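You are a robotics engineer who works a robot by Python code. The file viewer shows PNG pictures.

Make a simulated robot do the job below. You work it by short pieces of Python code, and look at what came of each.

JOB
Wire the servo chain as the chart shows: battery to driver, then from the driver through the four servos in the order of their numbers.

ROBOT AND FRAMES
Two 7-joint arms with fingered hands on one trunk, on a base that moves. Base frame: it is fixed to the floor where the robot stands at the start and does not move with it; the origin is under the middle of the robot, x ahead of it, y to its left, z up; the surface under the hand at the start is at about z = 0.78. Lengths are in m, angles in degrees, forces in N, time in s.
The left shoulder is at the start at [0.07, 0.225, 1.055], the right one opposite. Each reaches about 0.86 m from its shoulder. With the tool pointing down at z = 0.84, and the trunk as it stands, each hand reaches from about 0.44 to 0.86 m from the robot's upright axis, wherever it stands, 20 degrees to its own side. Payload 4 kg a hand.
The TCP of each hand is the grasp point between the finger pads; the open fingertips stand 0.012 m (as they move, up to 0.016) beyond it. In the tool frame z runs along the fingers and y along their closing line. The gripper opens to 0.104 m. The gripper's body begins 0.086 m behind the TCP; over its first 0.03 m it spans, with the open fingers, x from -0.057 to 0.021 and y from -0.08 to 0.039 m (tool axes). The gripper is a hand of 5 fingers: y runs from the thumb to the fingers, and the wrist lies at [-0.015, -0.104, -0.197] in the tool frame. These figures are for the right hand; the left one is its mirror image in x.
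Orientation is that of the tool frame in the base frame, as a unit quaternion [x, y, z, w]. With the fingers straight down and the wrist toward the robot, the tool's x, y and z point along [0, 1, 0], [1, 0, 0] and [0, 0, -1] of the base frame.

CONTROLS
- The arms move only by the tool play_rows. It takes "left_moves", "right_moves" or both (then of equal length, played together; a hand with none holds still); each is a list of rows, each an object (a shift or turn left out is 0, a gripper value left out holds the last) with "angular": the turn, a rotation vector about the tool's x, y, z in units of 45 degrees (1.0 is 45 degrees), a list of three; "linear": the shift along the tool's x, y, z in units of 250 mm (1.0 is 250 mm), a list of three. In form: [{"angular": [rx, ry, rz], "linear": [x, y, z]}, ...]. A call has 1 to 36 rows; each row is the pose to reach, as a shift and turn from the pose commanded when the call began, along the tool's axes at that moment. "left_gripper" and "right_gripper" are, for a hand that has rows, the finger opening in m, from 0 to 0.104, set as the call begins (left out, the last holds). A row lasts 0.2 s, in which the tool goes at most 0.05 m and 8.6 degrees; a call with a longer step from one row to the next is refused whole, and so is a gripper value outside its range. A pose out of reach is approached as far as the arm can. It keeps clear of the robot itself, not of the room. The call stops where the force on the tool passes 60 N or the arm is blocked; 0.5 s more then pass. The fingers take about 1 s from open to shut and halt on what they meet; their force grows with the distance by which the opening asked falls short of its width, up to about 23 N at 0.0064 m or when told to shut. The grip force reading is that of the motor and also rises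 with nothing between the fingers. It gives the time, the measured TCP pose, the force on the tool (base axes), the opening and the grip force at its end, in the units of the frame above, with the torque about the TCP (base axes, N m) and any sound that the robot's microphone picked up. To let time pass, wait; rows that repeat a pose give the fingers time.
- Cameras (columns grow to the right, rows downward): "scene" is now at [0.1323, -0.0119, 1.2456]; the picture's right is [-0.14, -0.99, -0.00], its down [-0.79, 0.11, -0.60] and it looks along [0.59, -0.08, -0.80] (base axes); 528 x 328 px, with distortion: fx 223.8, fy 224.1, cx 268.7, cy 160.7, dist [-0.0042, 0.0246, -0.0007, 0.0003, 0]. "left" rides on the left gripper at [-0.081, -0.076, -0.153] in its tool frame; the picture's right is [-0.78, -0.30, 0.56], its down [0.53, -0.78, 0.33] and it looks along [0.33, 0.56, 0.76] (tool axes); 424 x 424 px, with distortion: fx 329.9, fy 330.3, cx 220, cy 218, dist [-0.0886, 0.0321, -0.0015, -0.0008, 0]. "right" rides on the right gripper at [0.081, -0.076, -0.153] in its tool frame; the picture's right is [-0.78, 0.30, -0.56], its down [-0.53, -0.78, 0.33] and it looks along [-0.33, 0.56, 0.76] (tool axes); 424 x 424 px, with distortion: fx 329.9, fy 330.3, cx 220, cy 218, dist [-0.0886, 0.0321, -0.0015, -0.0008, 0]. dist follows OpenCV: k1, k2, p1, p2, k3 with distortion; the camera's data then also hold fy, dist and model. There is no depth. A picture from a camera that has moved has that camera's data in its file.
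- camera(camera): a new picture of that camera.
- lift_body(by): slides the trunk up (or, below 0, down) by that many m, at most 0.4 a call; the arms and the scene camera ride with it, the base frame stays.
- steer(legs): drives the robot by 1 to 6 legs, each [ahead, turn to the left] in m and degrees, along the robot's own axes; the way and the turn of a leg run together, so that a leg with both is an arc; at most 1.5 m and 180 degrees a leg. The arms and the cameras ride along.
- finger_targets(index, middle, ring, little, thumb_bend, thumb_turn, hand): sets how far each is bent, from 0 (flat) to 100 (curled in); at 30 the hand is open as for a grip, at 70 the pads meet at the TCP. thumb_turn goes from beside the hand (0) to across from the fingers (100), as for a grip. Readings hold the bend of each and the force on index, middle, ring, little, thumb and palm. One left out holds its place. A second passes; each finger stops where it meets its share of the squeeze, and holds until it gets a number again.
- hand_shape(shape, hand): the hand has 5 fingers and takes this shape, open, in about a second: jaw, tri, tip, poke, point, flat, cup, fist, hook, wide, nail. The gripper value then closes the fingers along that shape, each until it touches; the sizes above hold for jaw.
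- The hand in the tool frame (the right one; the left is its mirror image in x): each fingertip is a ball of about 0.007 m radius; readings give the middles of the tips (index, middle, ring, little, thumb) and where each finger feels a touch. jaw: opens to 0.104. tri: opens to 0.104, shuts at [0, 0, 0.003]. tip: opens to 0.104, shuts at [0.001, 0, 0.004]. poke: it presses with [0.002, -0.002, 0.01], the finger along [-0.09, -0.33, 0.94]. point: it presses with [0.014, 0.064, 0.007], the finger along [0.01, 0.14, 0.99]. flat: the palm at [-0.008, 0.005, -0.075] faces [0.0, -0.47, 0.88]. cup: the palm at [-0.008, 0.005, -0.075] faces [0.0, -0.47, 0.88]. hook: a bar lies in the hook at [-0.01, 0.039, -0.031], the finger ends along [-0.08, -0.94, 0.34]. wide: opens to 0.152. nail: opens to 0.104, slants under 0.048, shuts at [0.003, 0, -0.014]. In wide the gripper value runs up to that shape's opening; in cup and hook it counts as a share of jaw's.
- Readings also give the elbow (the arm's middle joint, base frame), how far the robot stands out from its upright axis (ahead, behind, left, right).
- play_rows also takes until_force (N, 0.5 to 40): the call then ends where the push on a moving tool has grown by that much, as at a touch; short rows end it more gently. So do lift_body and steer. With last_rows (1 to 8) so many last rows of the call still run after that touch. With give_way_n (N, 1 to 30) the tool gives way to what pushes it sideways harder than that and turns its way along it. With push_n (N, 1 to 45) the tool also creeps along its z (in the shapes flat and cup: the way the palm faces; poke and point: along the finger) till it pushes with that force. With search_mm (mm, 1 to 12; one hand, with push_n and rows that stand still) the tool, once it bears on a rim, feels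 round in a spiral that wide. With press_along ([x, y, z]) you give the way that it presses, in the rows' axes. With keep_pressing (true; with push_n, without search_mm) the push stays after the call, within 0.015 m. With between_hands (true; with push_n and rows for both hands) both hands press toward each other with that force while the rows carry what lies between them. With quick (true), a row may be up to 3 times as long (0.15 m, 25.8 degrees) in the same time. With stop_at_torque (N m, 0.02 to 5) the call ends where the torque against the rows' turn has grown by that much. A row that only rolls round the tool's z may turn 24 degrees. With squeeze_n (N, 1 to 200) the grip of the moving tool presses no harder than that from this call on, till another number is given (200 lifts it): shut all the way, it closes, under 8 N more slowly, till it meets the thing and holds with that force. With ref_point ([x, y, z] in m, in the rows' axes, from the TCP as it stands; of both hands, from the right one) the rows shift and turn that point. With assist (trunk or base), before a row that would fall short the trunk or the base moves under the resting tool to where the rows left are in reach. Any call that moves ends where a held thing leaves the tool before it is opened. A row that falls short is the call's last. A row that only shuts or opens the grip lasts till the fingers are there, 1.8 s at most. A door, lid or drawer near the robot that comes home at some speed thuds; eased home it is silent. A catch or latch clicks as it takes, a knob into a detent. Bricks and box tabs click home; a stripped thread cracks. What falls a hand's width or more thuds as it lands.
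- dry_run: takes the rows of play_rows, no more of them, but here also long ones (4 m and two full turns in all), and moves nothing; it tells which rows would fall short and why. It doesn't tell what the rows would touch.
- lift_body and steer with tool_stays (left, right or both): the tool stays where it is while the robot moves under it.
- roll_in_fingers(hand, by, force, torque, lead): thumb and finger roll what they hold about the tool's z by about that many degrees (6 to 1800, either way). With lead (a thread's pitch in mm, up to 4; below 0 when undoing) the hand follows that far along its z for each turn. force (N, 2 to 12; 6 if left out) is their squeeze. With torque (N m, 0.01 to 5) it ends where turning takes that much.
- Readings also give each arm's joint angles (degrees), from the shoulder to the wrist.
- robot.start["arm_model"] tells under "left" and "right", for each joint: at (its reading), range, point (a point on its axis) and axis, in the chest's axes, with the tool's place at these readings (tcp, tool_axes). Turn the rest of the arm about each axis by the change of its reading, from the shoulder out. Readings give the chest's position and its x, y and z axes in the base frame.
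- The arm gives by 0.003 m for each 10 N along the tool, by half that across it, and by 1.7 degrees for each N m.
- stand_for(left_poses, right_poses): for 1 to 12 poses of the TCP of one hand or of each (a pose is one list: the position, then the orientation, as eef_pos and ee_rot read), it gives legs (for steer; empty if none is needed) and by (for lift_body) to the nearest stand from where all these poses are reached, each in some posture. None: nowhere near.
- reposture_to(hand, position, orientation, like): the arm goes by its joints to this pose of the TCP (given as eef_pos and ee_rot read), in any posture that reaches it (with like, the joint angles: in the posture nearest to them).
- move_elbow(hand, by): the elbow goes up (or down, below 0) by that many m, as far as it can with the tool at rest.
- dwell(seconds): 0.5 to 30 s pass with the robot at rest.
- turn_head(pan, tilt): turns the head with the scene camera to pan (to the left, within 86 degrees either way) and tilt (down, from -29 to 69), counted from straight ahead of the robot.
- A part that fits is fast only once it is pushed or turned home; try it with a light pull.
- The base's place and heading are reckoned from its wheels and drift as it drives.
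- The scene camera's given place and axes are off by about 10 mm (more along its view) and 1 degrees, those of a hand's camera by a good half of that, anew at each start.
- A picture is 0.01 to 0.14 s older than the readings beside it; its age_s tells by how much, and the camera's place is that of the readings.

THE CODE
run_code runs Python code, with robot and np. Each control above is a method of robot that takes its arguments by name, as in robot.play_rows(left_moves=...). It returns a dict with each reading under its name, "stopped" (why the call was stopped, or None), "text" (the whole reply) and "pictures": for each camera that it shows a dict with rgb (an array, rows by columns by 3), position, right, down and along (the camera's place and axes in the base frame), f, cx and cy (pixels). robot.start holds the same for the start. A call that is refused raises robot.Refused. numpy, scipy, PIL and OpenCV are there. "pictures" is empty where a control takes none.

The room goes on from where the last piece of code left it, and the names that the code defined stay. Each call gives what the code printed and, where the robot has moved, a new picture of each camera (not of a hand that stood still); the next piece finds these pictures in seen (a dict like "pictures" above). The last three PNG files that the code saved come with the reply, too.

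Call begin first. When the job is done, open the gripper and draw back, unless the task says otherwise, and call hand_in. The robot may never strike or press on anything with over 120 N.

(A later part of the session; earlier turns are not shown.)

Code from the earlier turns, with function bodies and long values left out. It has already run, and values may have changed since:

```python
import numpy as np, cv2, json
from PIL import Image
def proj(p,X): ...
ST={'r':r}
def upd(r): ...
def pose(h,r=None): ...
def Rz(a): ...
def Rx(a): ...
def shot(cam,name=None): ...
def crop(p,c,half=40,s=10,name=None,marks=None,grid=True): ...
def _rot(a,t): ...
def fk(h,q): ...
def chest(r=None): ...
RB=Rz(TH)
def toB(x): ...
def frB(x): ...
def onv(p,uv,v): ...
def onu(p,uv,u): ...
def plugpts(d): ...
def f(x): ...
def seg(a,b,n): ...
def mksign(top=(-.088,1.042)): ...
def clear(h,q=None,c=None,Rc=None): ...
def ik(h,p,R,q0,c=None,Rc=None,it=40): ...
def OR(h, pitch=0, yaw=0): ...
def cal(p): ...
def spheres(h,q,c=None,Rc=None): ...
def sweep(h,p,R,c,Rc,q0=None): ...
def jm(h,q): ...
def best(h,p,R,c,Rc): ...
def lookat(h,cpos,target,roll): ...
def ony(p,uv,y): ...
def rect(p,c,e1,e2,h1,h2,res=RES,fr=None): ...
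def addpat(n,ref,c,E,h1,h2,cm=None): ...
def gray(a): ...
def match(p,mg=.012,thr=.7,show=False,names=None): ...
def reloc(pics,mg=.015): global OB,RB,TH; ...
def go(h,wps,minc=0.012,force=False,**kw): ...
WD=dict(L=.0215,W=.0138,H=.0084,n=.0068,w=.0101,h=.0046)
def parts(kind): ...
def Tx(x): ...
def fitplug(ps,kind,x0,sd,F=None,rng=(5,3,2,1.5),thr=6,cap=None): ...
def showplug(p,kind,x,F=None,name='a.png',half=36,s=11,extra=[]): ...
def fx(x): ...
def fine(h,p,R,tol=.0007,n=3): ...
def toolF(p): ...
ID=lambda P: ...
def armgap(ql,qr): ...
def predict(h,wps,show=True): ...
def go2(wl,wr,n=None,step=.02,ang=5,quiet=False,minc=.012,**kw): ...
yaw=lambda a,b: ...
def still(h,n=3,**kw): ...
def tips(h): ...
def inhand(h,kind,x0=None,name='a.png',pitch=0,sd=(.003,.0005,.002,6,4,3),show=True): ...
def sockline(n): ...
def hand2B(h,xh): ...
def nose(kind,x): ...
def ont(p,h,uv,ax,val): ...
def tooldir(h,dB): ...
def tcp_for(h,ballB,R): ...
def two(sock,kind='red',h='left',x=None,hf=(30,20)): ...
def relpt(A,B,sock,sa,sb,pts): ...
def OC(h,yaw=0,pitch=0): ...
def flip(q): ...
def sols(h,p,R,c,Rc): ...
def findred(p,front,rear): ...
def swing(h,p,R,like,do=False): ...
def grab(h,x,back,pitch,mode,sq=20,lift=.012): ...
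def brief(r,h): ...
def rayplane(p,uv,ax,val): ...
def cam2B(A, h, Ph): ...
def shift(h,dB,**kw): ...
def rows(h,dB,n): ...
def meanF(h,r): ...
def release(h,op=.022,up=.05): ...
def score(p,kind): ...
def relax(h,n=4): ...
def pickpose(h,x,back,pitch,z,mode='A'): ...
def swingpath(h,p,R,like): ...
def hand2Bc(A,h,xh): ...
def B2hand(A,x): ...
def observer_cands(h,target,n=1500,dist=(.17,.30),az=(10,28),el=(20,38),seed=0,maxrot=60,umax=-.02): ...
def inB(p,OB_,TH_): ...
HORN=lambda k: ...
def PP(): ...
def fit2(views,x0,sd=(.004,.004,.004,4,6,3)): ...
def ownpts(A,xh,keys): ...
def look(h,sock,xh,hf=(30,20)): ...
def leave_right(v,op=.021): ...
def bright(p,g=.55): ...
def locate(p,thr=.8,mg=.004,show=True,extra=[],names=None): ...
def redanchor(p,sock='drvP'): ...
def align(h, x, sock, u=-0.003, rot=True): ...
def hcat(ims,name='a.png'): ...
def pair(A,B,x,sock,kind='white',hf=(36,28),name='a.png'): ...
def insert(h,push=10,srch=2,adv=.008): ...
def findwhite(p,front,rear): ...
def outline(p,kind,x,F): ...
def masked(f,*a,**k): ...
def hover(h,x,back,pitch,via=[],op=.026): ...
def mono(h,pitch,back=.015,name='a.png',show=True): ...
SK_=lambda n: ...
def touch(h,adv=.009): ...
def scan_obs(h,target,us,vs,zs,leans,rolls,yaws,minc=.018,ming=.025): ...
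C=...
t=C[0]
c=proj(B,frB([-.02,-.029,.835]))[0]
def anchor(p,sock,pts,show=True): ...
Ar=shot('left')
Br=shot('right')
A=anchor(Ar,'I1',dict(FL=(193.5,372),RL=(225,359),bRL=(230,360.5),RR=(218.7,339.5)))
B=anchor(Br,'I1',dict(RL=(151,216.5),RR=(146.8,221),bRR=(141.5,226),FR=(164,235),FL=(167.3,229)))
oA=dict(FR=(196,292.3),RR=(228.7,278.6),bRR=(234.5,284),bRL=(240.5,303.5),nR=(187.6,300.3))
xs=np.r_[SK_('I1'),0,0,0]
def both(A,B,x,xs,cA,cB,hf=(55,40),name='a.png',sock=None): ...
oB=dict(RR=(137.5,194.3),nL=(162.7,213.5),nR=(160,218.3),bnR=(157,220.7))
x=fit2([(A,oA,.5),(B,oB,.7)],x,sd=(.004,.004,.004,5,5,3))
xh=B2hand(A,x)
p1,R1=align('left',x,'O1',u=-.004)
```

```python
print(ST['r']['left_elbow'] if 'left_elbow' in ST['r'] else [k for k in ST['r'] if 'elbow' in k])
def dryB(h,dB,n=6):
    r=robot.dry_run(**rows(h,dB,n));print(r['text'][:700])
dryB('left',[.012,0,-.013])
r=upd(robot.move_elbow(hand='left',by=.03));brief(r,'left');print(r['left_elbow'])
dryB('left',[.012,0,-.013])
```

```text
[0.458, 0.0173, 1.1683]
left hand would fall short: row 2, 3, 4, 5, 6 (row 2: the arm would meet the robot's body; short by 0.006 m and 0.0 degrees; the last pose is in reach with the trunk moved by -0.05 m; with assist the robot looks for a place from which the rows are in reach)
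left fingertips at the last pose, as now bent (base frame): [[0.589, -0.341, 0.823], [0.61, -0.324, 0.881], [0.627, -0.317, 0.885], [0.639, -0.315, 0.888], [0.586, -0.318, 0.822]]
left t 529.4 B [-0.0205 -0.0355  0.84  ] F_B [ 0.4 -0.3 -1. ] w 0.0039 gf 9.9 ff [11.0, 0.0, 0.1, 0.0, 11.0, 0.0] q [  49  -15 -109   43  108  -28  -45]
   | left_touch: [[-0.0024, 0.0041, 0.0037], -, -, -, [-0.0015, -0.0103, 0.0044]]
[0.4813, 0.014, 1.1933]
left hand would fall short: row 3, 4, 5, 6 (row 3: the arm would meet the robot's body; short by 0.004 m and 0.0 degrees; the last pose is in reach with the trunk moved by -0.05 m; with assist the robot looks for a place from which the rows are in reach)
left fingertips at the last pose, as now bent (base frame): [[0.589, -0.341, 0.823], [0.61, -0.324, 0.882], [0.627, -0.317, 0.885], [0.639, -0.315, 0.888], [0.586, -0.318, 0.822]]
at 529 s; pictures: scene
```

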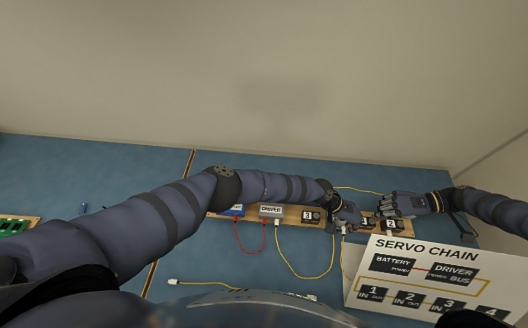

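```python
c,Rc=chest();c2=c+[0,0,-.05];ok=True
for h in ('left','right'):
    q,e=ik(h,*pose(h),ST['r'][h+'_joint angles'],c2,Rc);cl=clear(h,q,c2,Rc);print(h,q.round(),e,cl);ok&=min(cl.values())>.02
if ok:
    shift('left',[-.003,0,.012],step=.004)
    r=upd(robot.lift_body(by=-.05,tool_stays='both'));brief(r,'left');brief(r,'right');print(clear('left'),clear('right'),r['chest position'])
    d=toB(p1)-toB(pose('left')[0]);print(d);dryB('left',d+[.014,0,-.003])
```

```text
left [  59.  -11. -114.   57.  104.  -25.  -29.] 1.855201004028991e-06 {'upper': 0.349, 'fore': 0.121, 'wrist': 0.126, 'cam': 0.07, 'stalk': 0.079, 'palm': 0.101, 'fing': 0.071, 'wallR': 0.444, 'table': 0.192}
right [  54.   61. -102.   63.  -14.   76.   41.] 5.943910160872753e-05 {'upper': 0.16, 'fore': 0.043, 'wrist': 0.101, 'cam': 0.028, 'stalk': 0.047, 'palm': 0.098, 'fing': 0.094, 'wallR': 0.156, 'table': 0.186}
left t 532.0 B [-0.0255 -0.0351  0.8528] F_B [0.7 0.1 0.8] w 0.0039 gf 10.7 ff [10.9, 0.1, 0.0, 0.0, 11.0, 0.1] q [  58   -9 -109   61   95  -28  -23]
   | left_touch: [[-0.0031, 0.0038, 0.0038], -, -, -, [-0.0028, -0.0099, 0.0037]]
right t 532.0 B [ 0.0173 -0.1308  0.8983] F_B [-0.  -1.  -0.4] w 0.0216 gf 0.0 ff [0.1, 0.1, 0.1, 0.0, 0.0, 0.0] q [  55   60 -104   62  -13   76   40]
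{'upper': 0.357, 'fore': 0.118, 'wrist': 0.123, 'cam': 0.069, 'stalk': 0.077, 'palm': 0.095, 'fing': 0.07, 'wallR': 0.444, 'table': 0.204} {'upper': 0.16, 'fore': 0.044, 'wrist': 0.102, 'cam': 0.029, 'stalk': 0.049, 'palm': 0.099, 'fing': 0.094, 'wallR': 0.157, 'table': 0.184} [0.1956, -0.1501, 1.3523]
[ 0.0042  0.0001 -0.0269]
every row is in reach
left fingertips at the last pose, as now bent (base frame): [[0.592, -0.341, 0.819], [0.613, -0.324, 0.877], [0.63, -0.317, 0.88], [0.642, -0.315, 0.884], [0.589, -0.318, 0.818]]
at 532 s; pictures: scene, left
```

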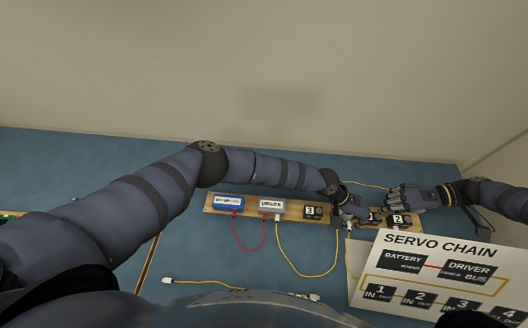

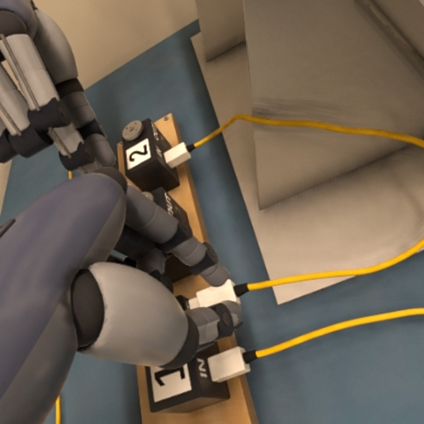

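```python
r=go('left',[(p1+RB.apply([-.002,0,.02]),R1),(p1+RB.apply([-.002,0,.002]),R1)],step=.004,ang=1.5,until_force=2.5)
Ar=shot('left');Br=shot('right')
A=cal(Ar);B=cal(Br)
x=hand2Bc(A,'left',xh);print(fx(x))
cB=proj(B,frB([-.012,-.02,.822]))[0]
Image.fromarray(np.hstack([crop(A,(212,330),55,8),crop(B,cB,31,14)[:868].repeat(1,0)[np.r_[0:868,[867]*12]]])).save('a.png')
```

```text
left t 533.8 B [-0.0221 -0.0351  0.8263] F_B [-0.1  0.7 -0.9] w 0.0039 gf 10.4 ff [11.0, 0.0, 0.0, 0.1, 11.0, 0.1] q [ 48 -10 -96  55  84 -35 -30]
   | left_touch: [[-0.0026, 0.0049, 0.0045], -, -, -, [-0.002, -0.0099, 0.0047]]
   err [ 1.26    0.1013 -1.6253] 0.21
pos [ -8.7 -32.1 820.2] ypr [-0.2 -0.1 -0.1]
at 534 s; pictures: scene, left, a.png
```

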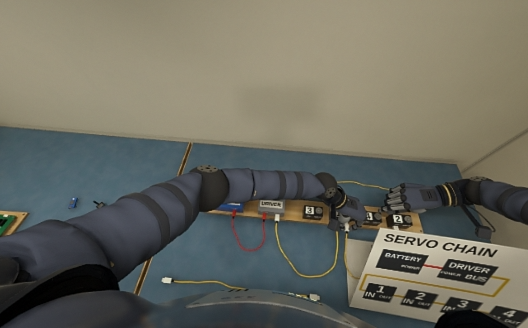

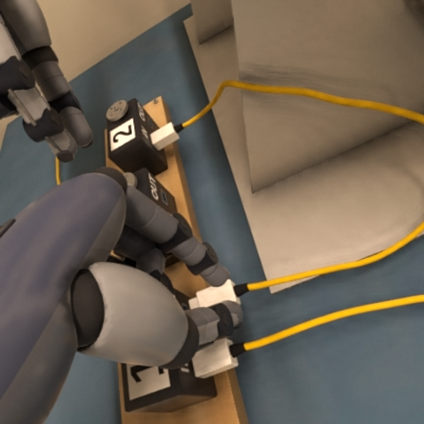

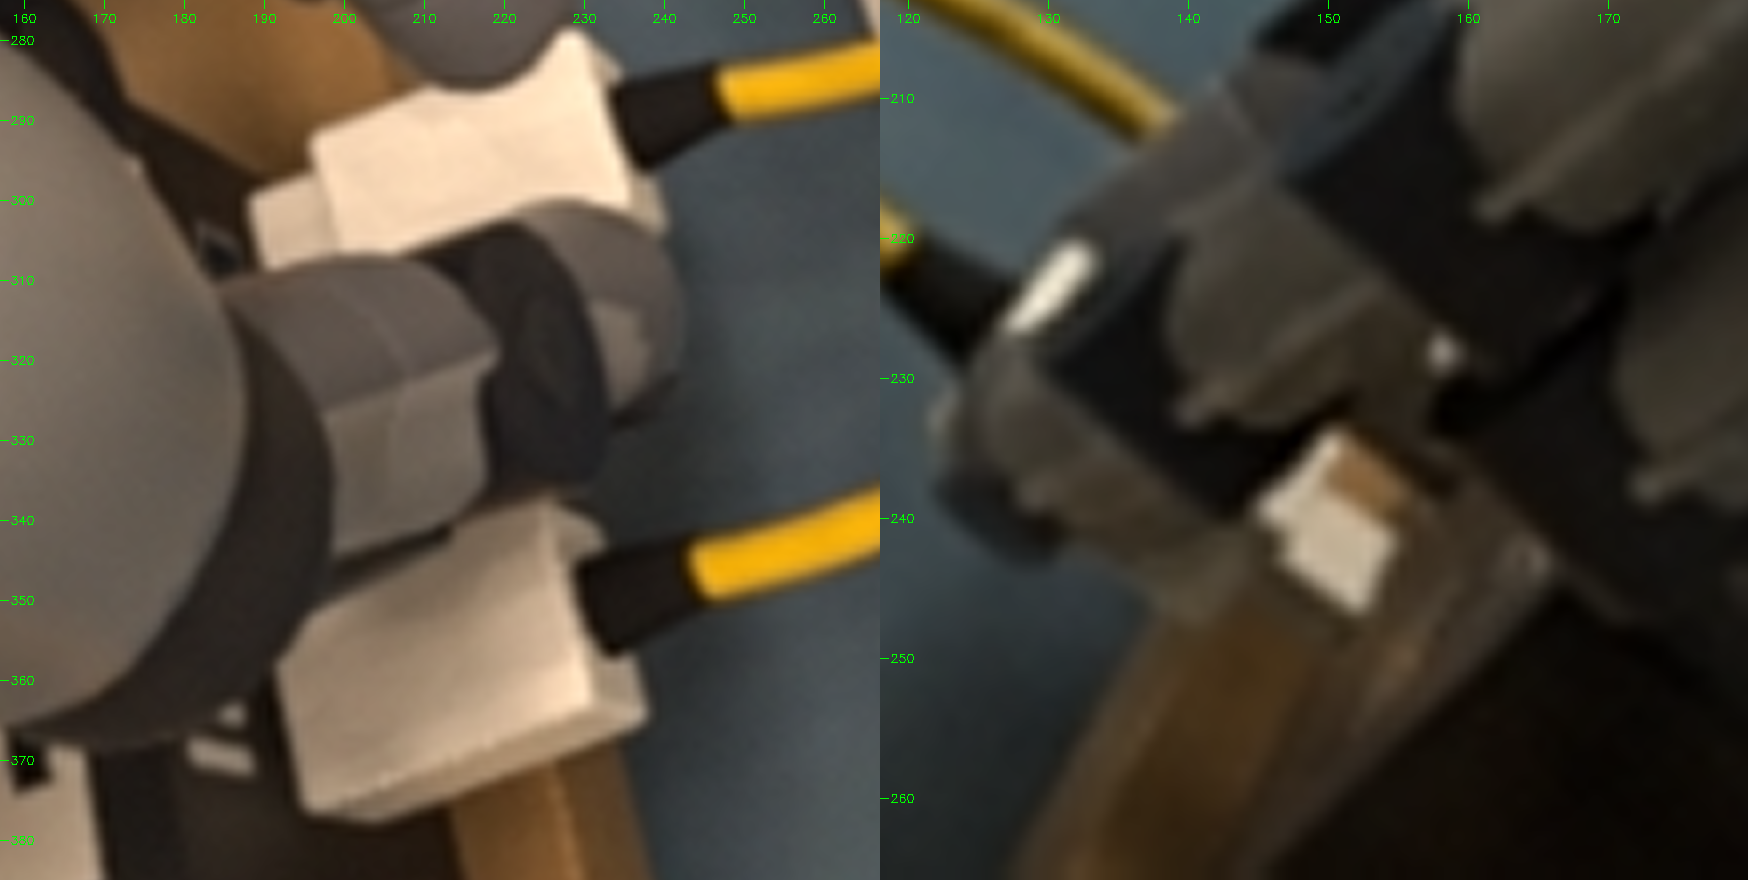

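```python
A=anchor(Ar,'I1',dict(FL=(195,376),RL=(231,362.5),bRL=(237.8,364.5),RR=(225,337.5),bRR=(232,341)))
B=locate(Br,mg=.006)
x1=hand2Bc(A,'left',xh);print('own',fx(x1),nose('white',x1)*1000)
oB=dict(RR=(127,226.3),nL=(155,241.3),nR=(152.3,246.8))
x=fit2([(A,oA,.5),(B,oB,.7)],x1,sd=(.003,.003,.003,3,3,2));print(fx(x),nose('white',x)*1000)
both(A,B,x,xs,(212,330),(150,235),sock='O1')
```

```text
loc [-2.7  2.2  2.1] [0.01 0.01 0.02] res [-0.2  0.2  0.8  0.5 -0.1  0.3  0.3 -0.4 -0.8 -1.3]

own pos [-11.4 -29.9 822.2] ypr [-0.2 -0.1 -0.1] [ -4.5941 -29.8814 822.2274]
  res [-0.   0.2  0.5 -0.3 -0.6 -1.7 -0.4  1.5  1.  -0.   0.2  0.1  0.3 -0.2  0.2  0.1]
pos [-10.8 -30.6 820.6] ypr [ 0.2 -0.9  0.5] [ -3.9596 -30.594  820.7183]
at 534 s; pictures: a.png
```

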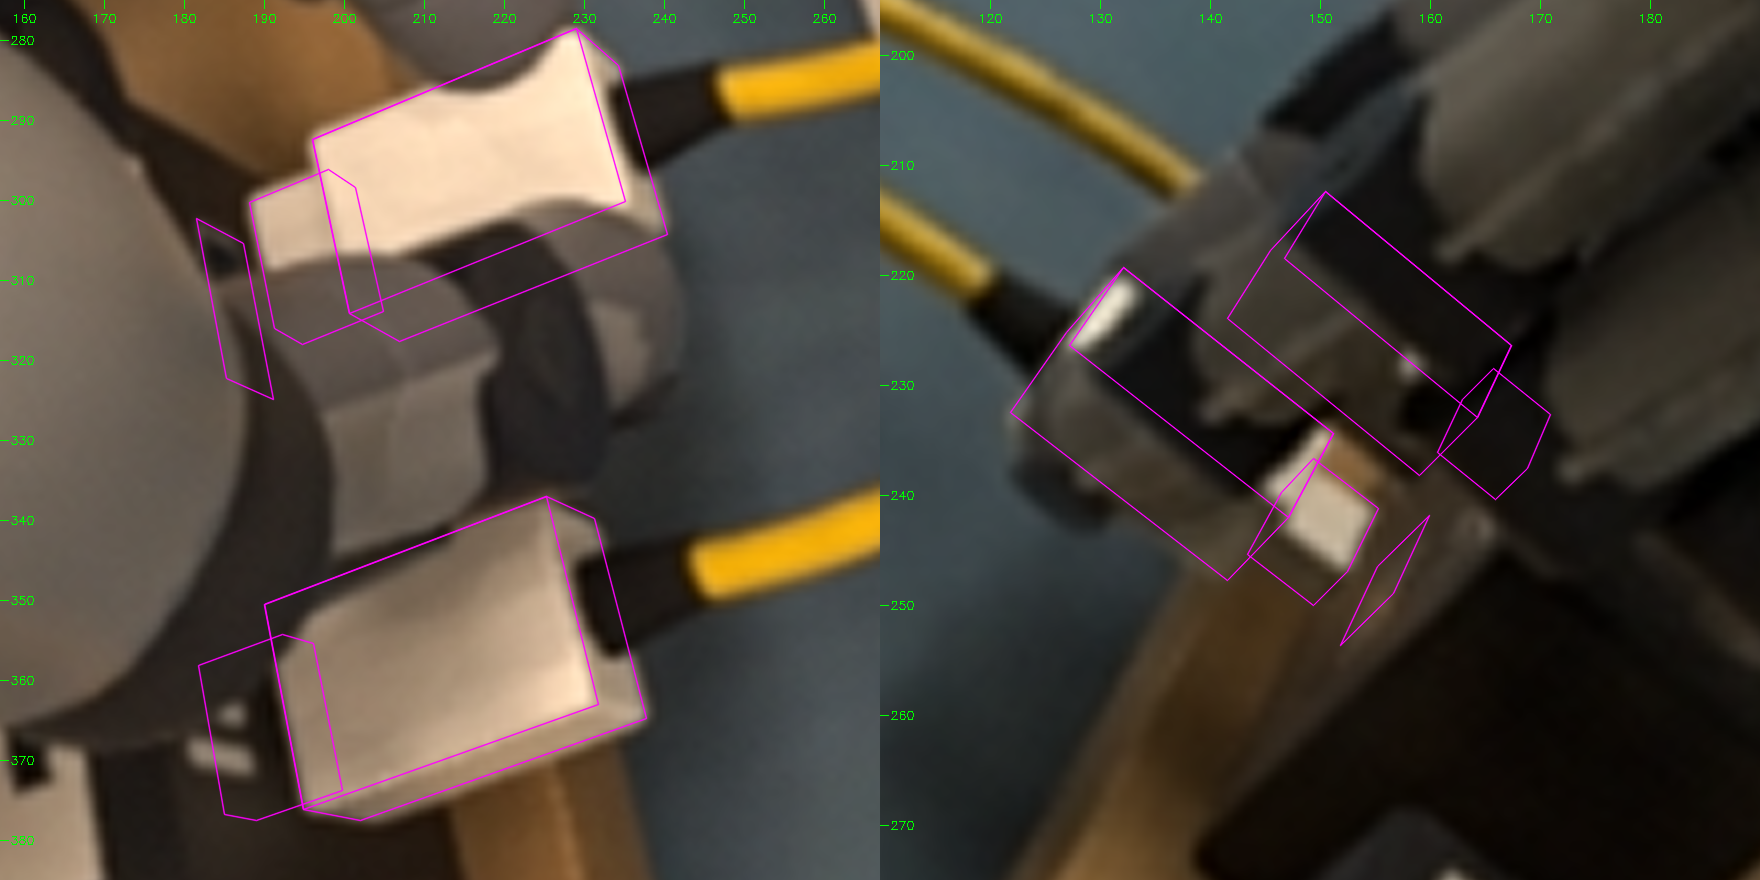

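```python
p0=toB(pose('left')[0])
shift('left',[0.001,.0009,-.0008],step=.002)
r=touch('left',.010)
Ar=shot('left');Br=shot('right');A=cal(Ar);B=cal(Br)
Image.fromarray(np.hstack([crop(A,(212,330),55,8),crop(B,(150,235),40,11)])).save('a.png')
```

```text
left t 536.4 B [-0.0181 -0.0333  0.8262] F_B [-2.2 -0.4 -0.9] w 0.0042 gf 16.0 ff [17.5, 0.0, 0.0, 0.1, 17.4, 0.0] q [ 47 -10 -94  54  83 -36 -31]
   | left_touch: [[-0.0014, 0.0039, 0.0042], -, -, -, [-0.0013, -0.0104, 0.0039]]
   | stopped in row 7 (left hand): the force on the tool changed by as much as was asked; the commanded pose now lies on the row's line, as far along as the tool got
   moved [ 3.7  0.8 -0.4]
at 536 s; pictures: scene, left, a.png
```

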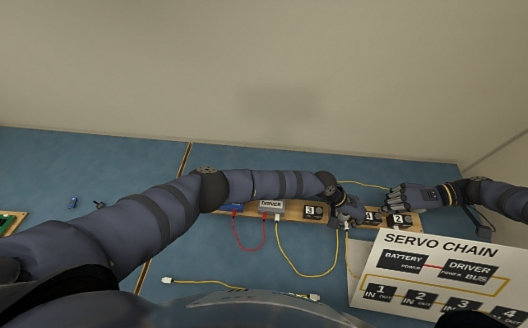

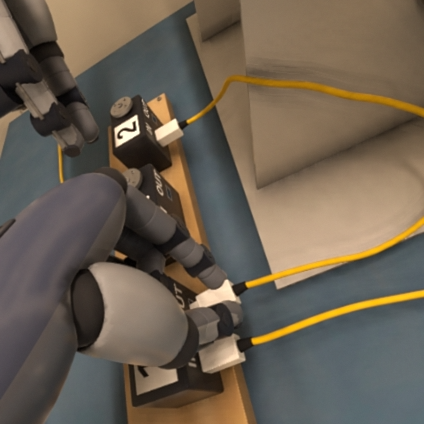

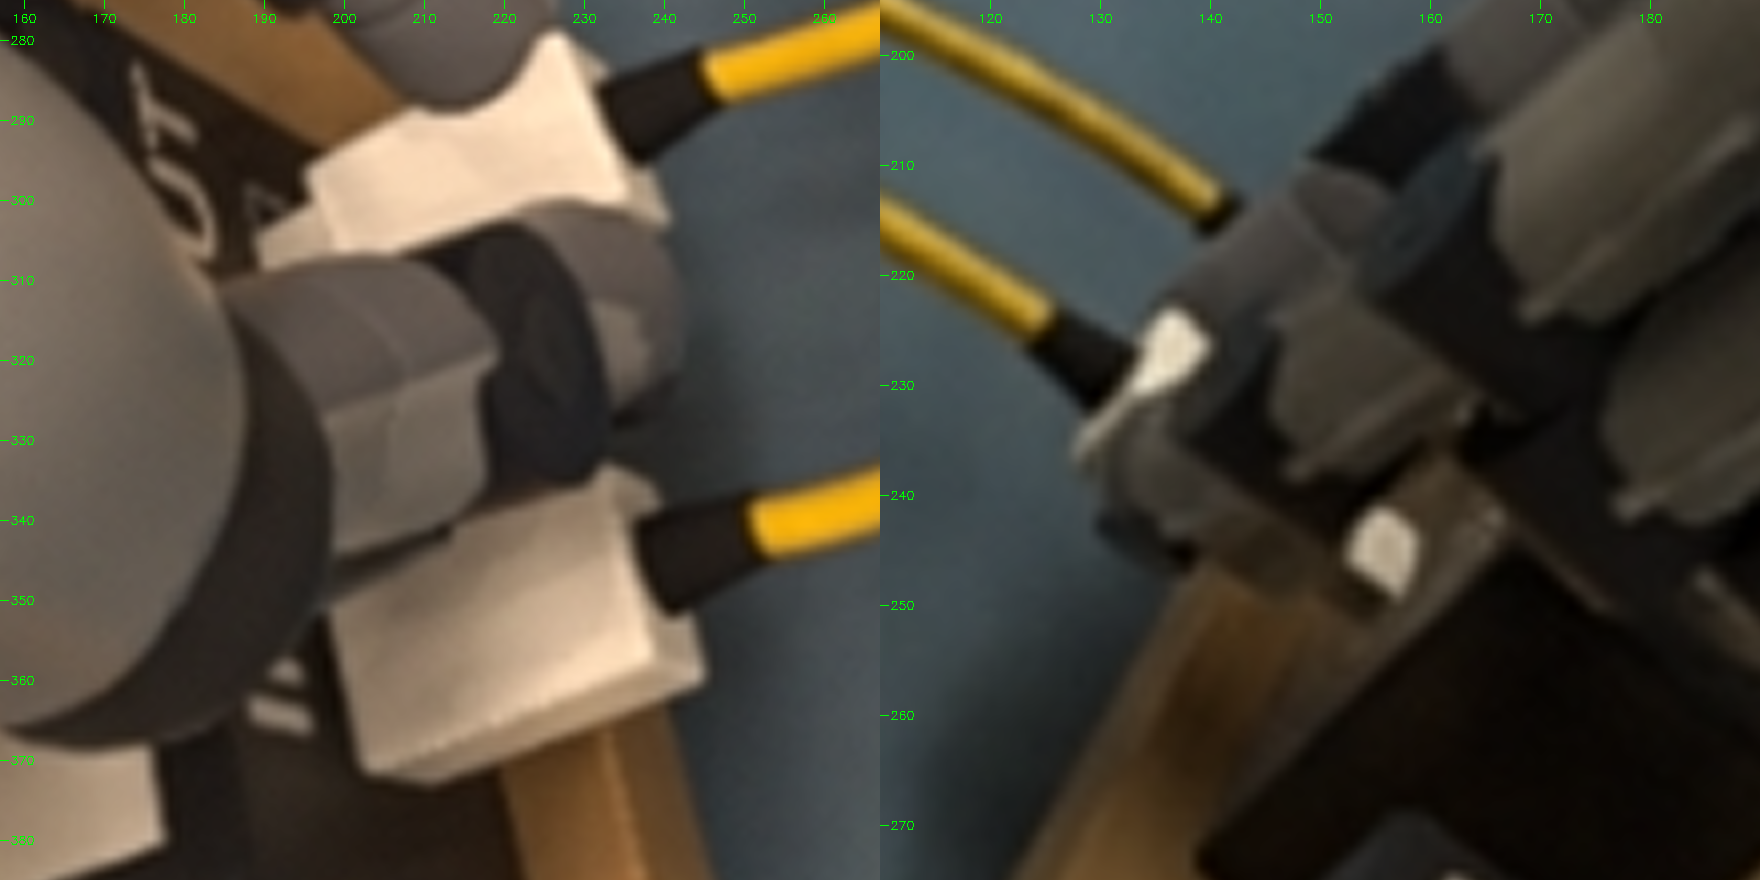

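```python
A=anchor(Ar,'I1',dict(FL=(202.5,371.3),RL=(238.5,357.5),bRL=(245.3,360),RR=(232.7,333),bRR=(239.3,336.5)))
oA=dict(FR=(195.3,296.5),RR=(226.5,278.8),bRR=(233,284),bRL=(241,302.5))
oB=dict(RR=(133,230.5),bRR=(127.3,236.3),RL=(136.7,223))
x1=hand2Bc(A,'left',xh);print('own',fx(x1),nose('white',x1)*1000)
x=fit2([(A,oA,.5),(B,oB,1.2)],x1,sd=(.003,.003,.002,8,3,2));print(fx(x),nose('white',x)*1000)
both(A,B,x,xs,(212,330),(150,235),sock='O1')
```

```text
loc [-1.4  1.8  2.1] [-0.01  0.    0.05] res [-0.   0.3  1.1  0.7 -0.1  0.1  0.1 -0.5 -0.9 -1.2]
own pos [ -6.9 -28.8 823.1] ypr [-0.2 -0.2 -0.1] [ -0.1461 -28.7797 823.0752]
  res [ 0.4  0.1  0.7 -0.2 -1.1 -1.3 -0.3  1.1  0.   0.1  0.2  0.1 -0.3 -0.7]
pos [ -5.9 -27.6 820.5] ypr [6.9 0.1 1. ] [  0.8267 -26.8044 820.4968]
at 536 s; pictures: a.png
```

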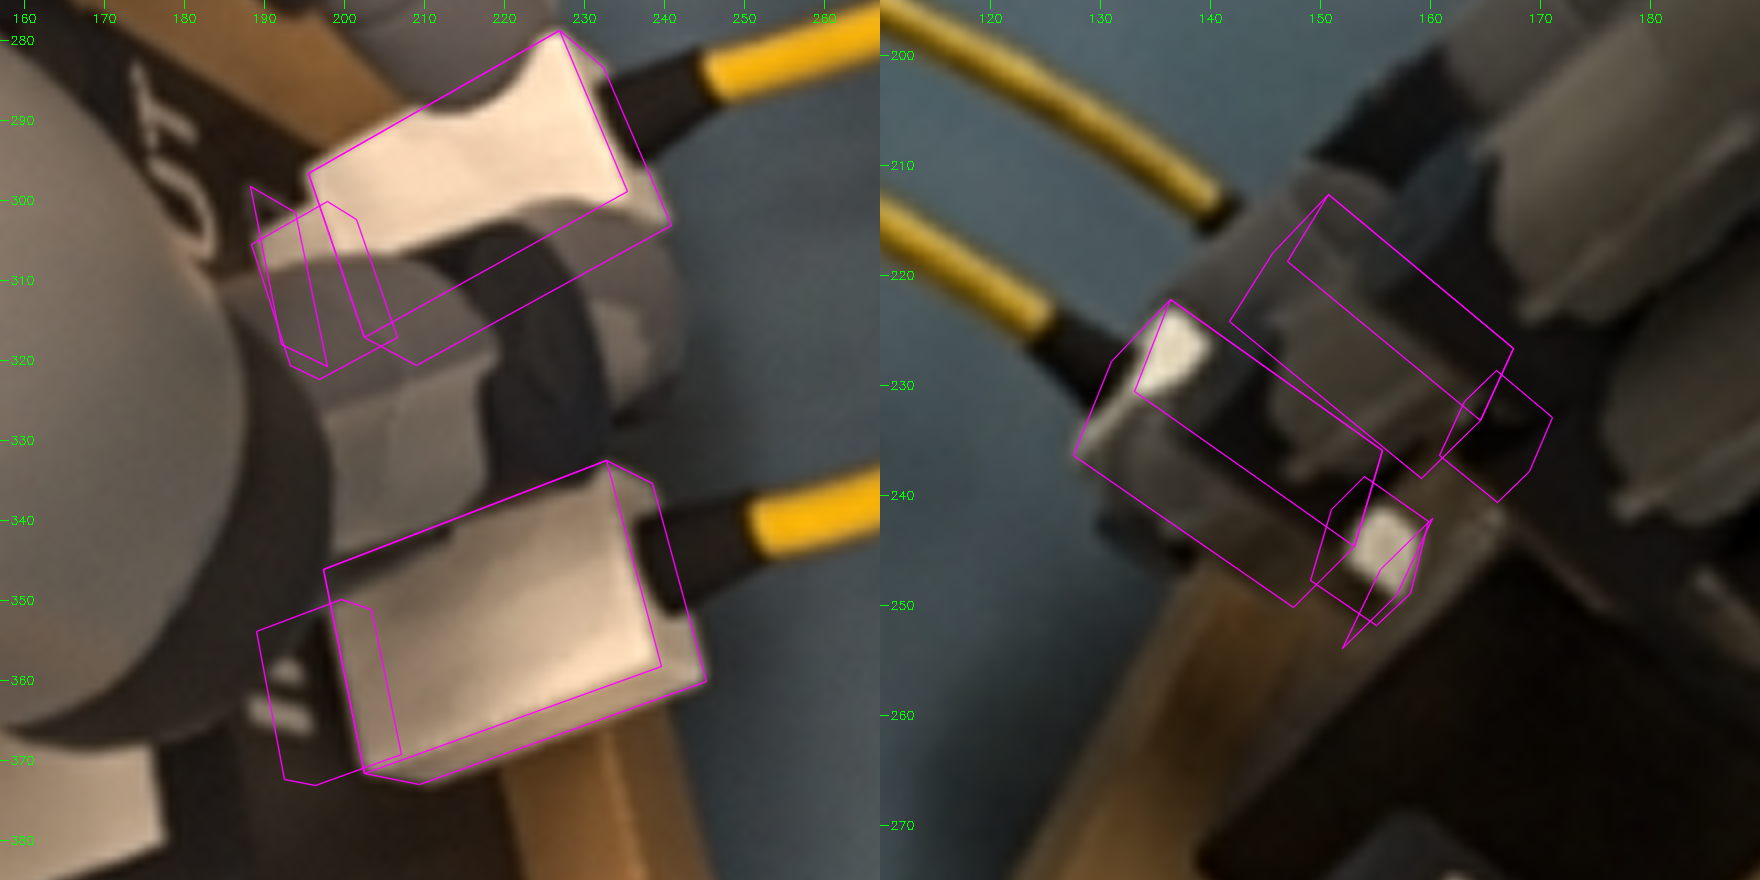

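```python
tp,tR=pose('left');n=nose('white',x)
dR=Rz(-4)
p1=frB(n+[-.0012,-.0023,0])+dR.apply(tp-frB(n));R1=dR*tR
print(toB(tp),toB(p1))
r=go('left',[(p1,R1)],step=.002,ang=2)
Ar=shot('left');Br=shot('right');A=cal(Ar);B=cal(Br)
Image.fromarray(np.hstack([crop(A,(212,330),55,8),crop(B,(150,235),40,11)])).save('a.png')
```

```text
[-0.0181 -0.0333  0.8262] [-0.0197 -0.0342  0.8262]
left t 537.2 B [-0.019  -0.0332  0.8267] F_B [-0.6 -0.3 -0.3] w 0.0042 gf 10.3 ff [11.2, 0.0, 0.0, 0.1, 11.8, 0.1] q [ 47 -11 -93  52  86 -39 -38]
   | left_touch: [[-0.0006, 0.0032, 0.0042], -, -, -, [-0.0009, -0.0104, 0.0047]]
   err [0.5608 1.1721 0.5   ] 0.42
at 537 s; pictures: scene, left, a.png
```

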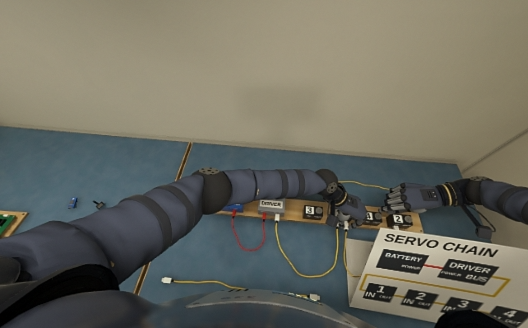

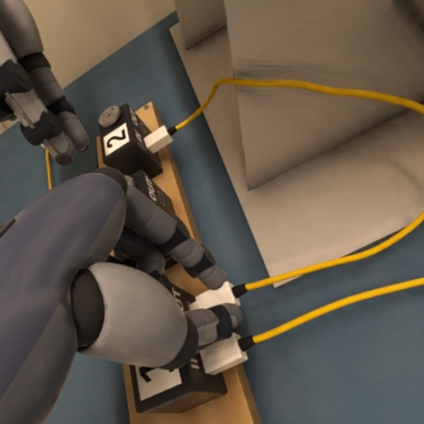

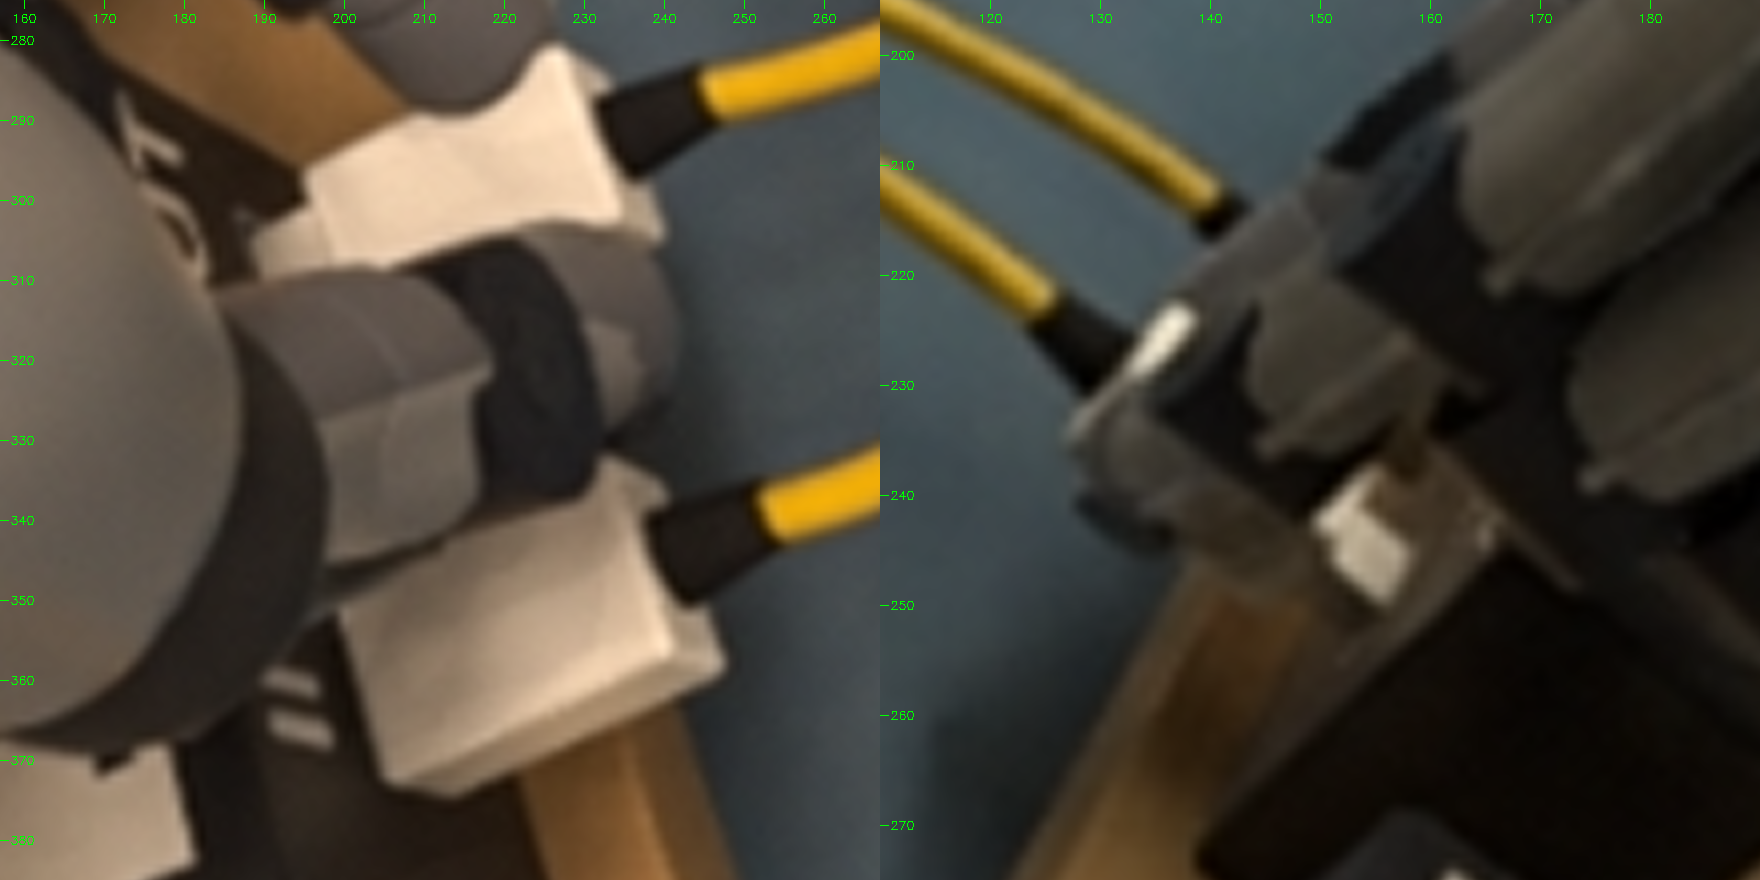

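```python
p0=toB(pose('left')[0])
r=still('left',10,push_n=10,search_mm=2,press_along=tooldir('left',[1,0,0]));brief(r,'left');print('   moved',((toB(pose('left')[0])-p0)*1000).round(1))
print([l for l in r['text'].split('\n') if 'heard' in l or 'torque' in l])
Ar=shot('left');Br=shot('right');A=cal(Ar);B=cal(Br)
Image.fromarray(np.hstack([crop(A,(212,330),55,8),crop(B,(150,235),40,11)])).save('a.png')
```

```text
left t 547.9 B [-0.0111 -0.0344  0.8302] F_B [-3.5  0.5 -1.1] w 0.0037 gf 23.4 ff [24.3, 0.0, 0.0, 0.1, 24.8, 0.0] q [ 47 -14 -89  46  89 -45 -40]
   | left_mean force: [-5.85, 0.96, -0.01]
   | left_touch: [[-0.0022, 0.0034, 0.0039], -, -, -, [-0.001, -0.0107, 0.0036]]
   | the left tool went since the first touch: [0.0053, 0.0014, 0.0036]
   | stopped in row 10 (left hand): it sank and bears again, or is held from two sides; the commanded pose is now the measured one
   moved [ 7.9 -1.3  3.5]
['left_torque: [0.02, 0.04, 0.01]', 'right_torque: [0.01, 0.02, -0.03]']
at 548 s; pictures: scene, left, a.png
```

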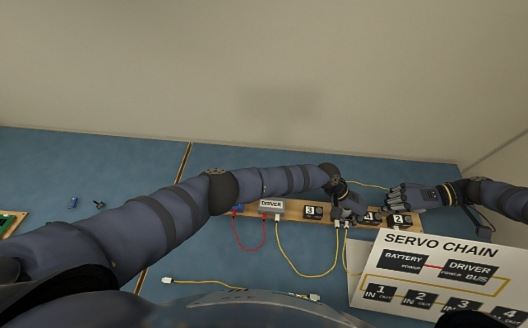

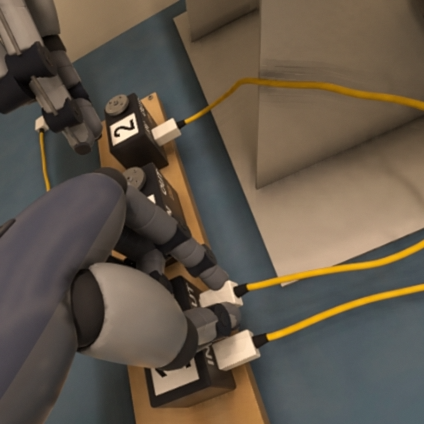

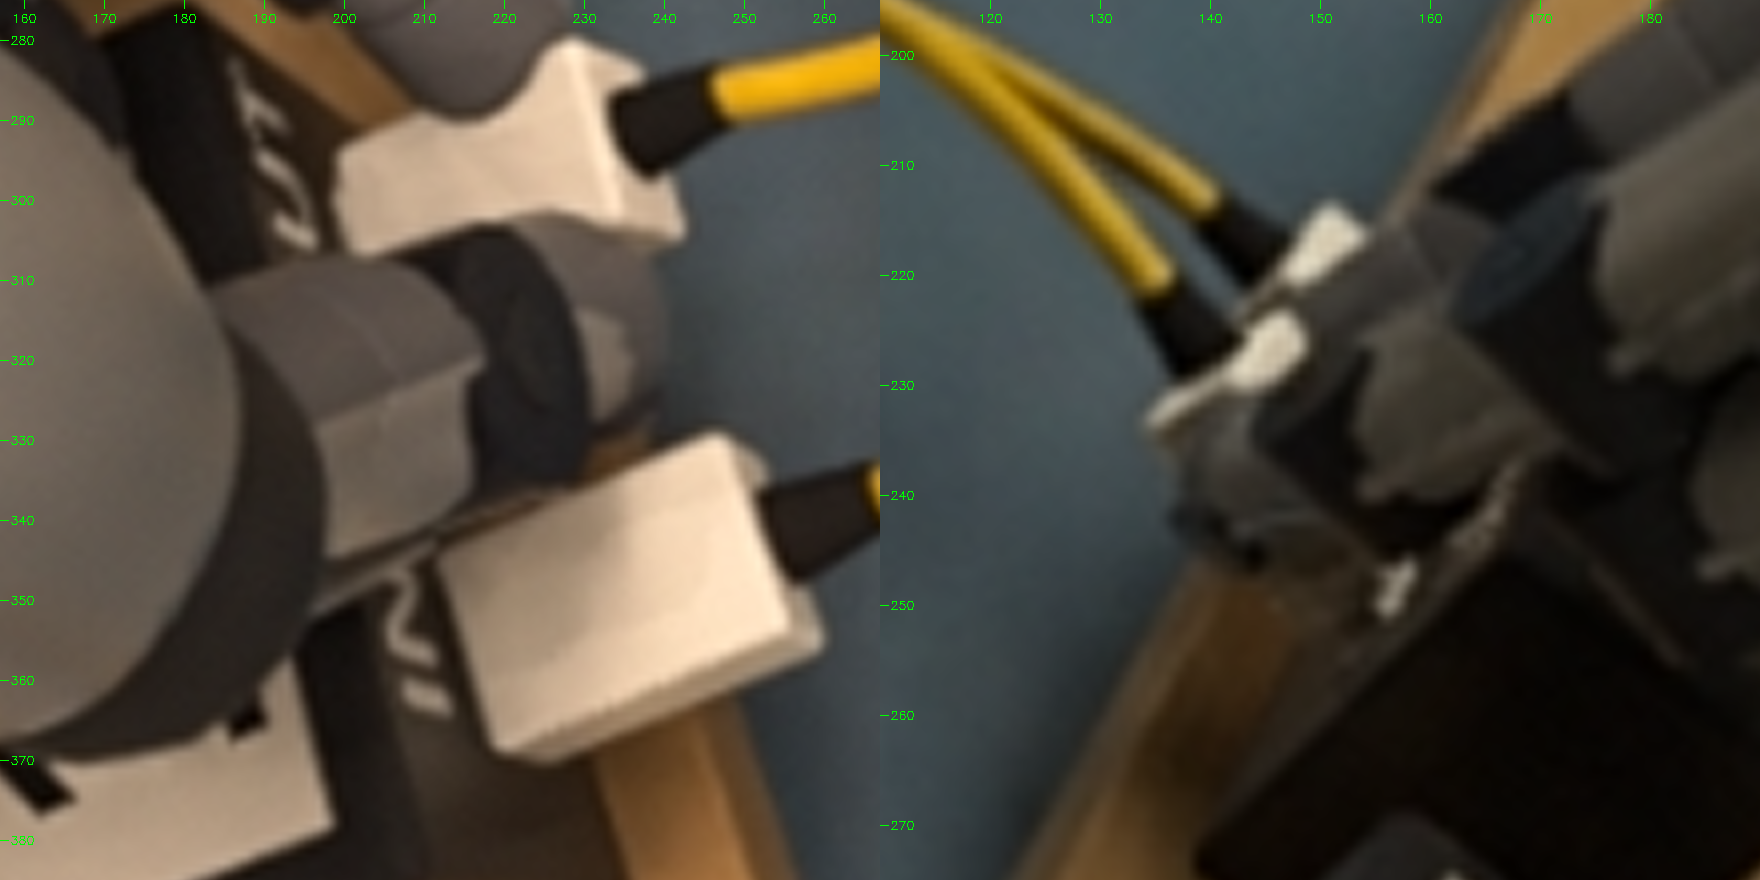

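```python
p0=toB(pose('left')[0])
r=upd(robot.play_rows(**rows('left',[.0005,0,-.004],5)));brief(r,'left')
r=still('left',12,push_n=11,press_along=tooldir('left',[1,0,0]));brief(r,'left');print('   moved',((toB(pose('left')[0])-p0)*1000).round(1))
print([l for l in r['text'].split('\n') if 'heard' in l or 'torque' in l])
Ar=shot('left');Br=shot('right');A=cal(Ar);B=cal(Br)
Image.fromarray(np.hstack([crop(A,(222,320),55,8),crop(B,(150,235),40,11)])).save('a.png')
```

```text
left t 549.5 B [-0.0113 -0.035   0.8285] F_B [-4.6  2.2  2.2] w 0.0037 gf 22.8 ff [23.6, 0.0, 0.0, 0.0, 25.1, 0.0] q [ 46 -14 -89  44  89 -44 -41]
   | left_touch: [[-0.0022, 0.0026, 0.0035], -, -, -, [-0.0006, -0.0114, 0.0041]]
left t 552.0 B [-0.0085 -0.0359  0.828 ] F_B [-10.6  -0.2   2.3] w 0.0035 gf 22.9 ff [24.1, 0.0, 0.0, 0.0, 24.8, 0.0] q [ 46 -15 -88  42  90 -45 -43]
   | left_mean force: [-9.1, -0.33, 2.49]
   | left_touch: [[-0.0016, 0.0032, 0.0035], -, -, -, [-0.0027, -0.0117, 0.0035]]
   | heard: snap
   moved [ 2.6 -1.5 -2.2]
['left_torque: [-0.01, 0.03, -0.01]', 'right_torque: [0.0, 0.01, -0.04]', 'heard: snap']
at 552 s; pictures: scene, left, a.png
```

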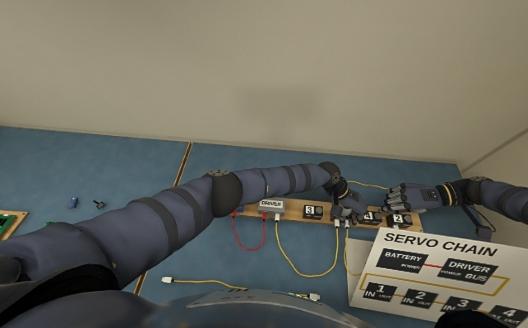

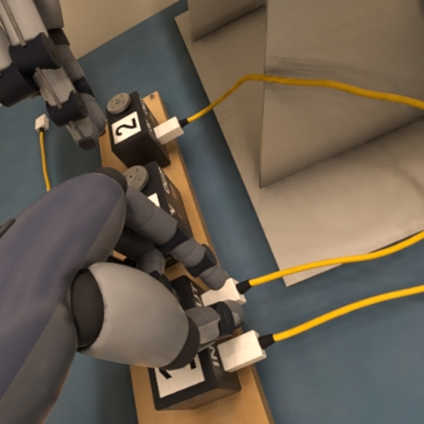

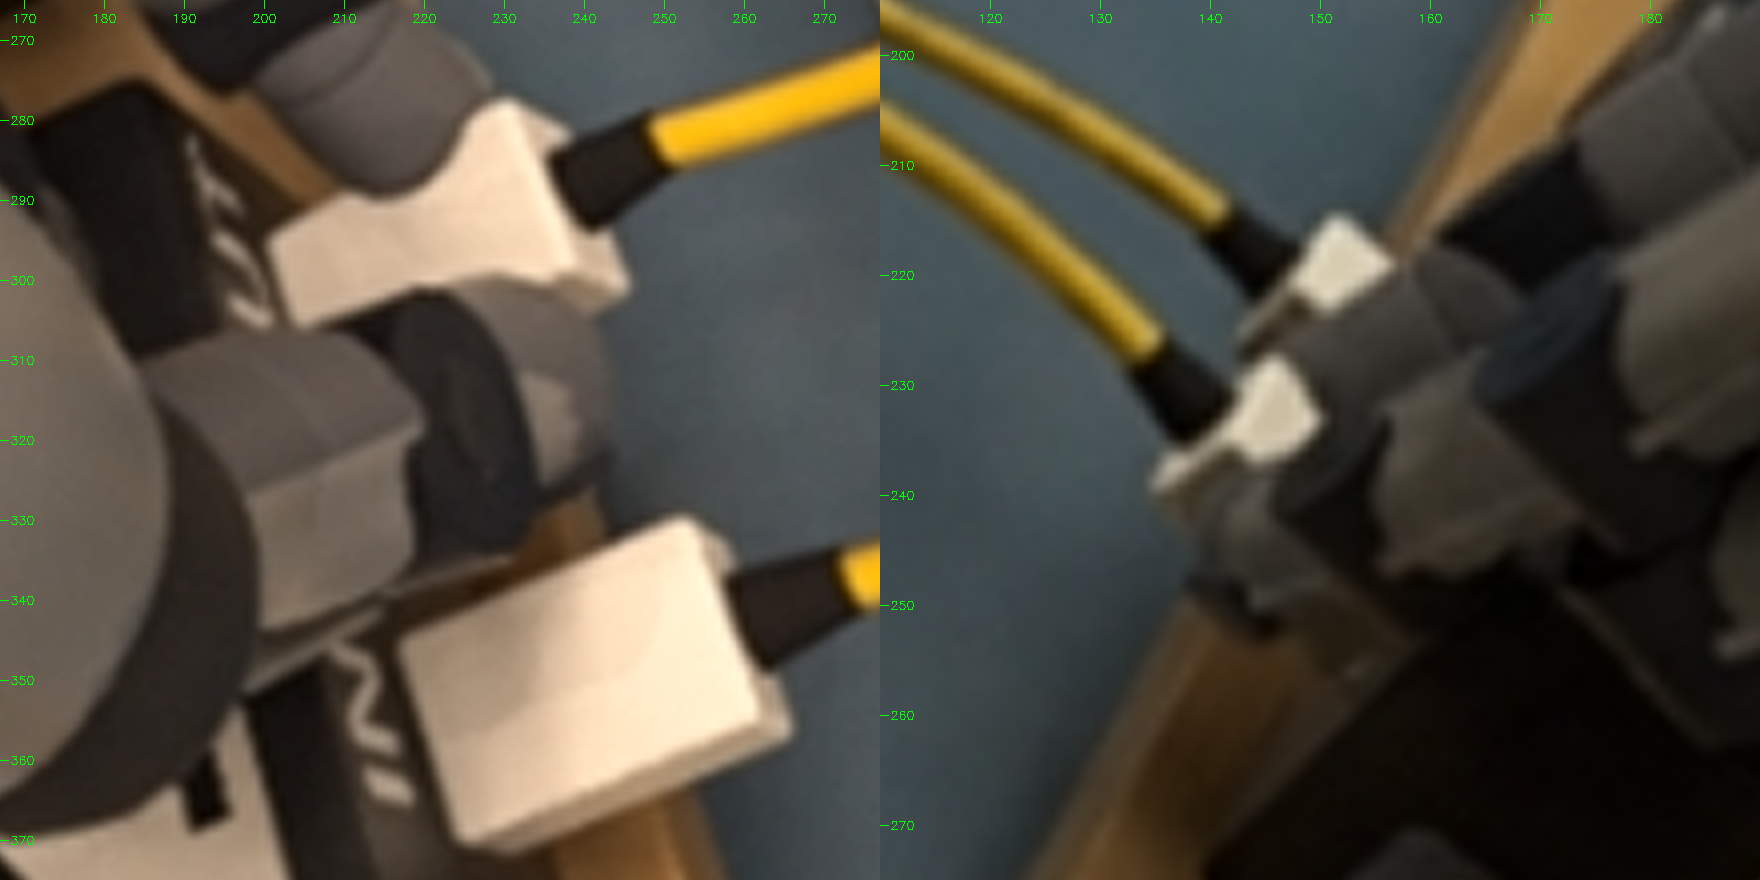

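```python
release('left',op=.021,up=.08)
A=cal(shot('left'));B=cal(shot('right'))
Image.fromarray(np.hstack([A['rgb'],B['rgb']])).resize((1696,848),Image.LANCZOS).save('a.png')
```

```text
F [-1.7  0.9  0.4] [-0.011  -0.0333  0.8273]
left t 558.9 B [-0.0107 -0.0339  0.8276] F_B [-0.3 -1.   0.1] w 0.0211 gf 0.1 ff [0.0, 0.0, 0.0, 0.0, 1.2, 0.0] q [ 46 -14 -89  45  88 -45 -41]
   | left_mean force: [-0.45, -0.45, 0.18]
   | left_touch: [-, -, -, -, [0.0007, -0.0267, 0.004]]
at 562 s; pictures: scene, left, a.png
```

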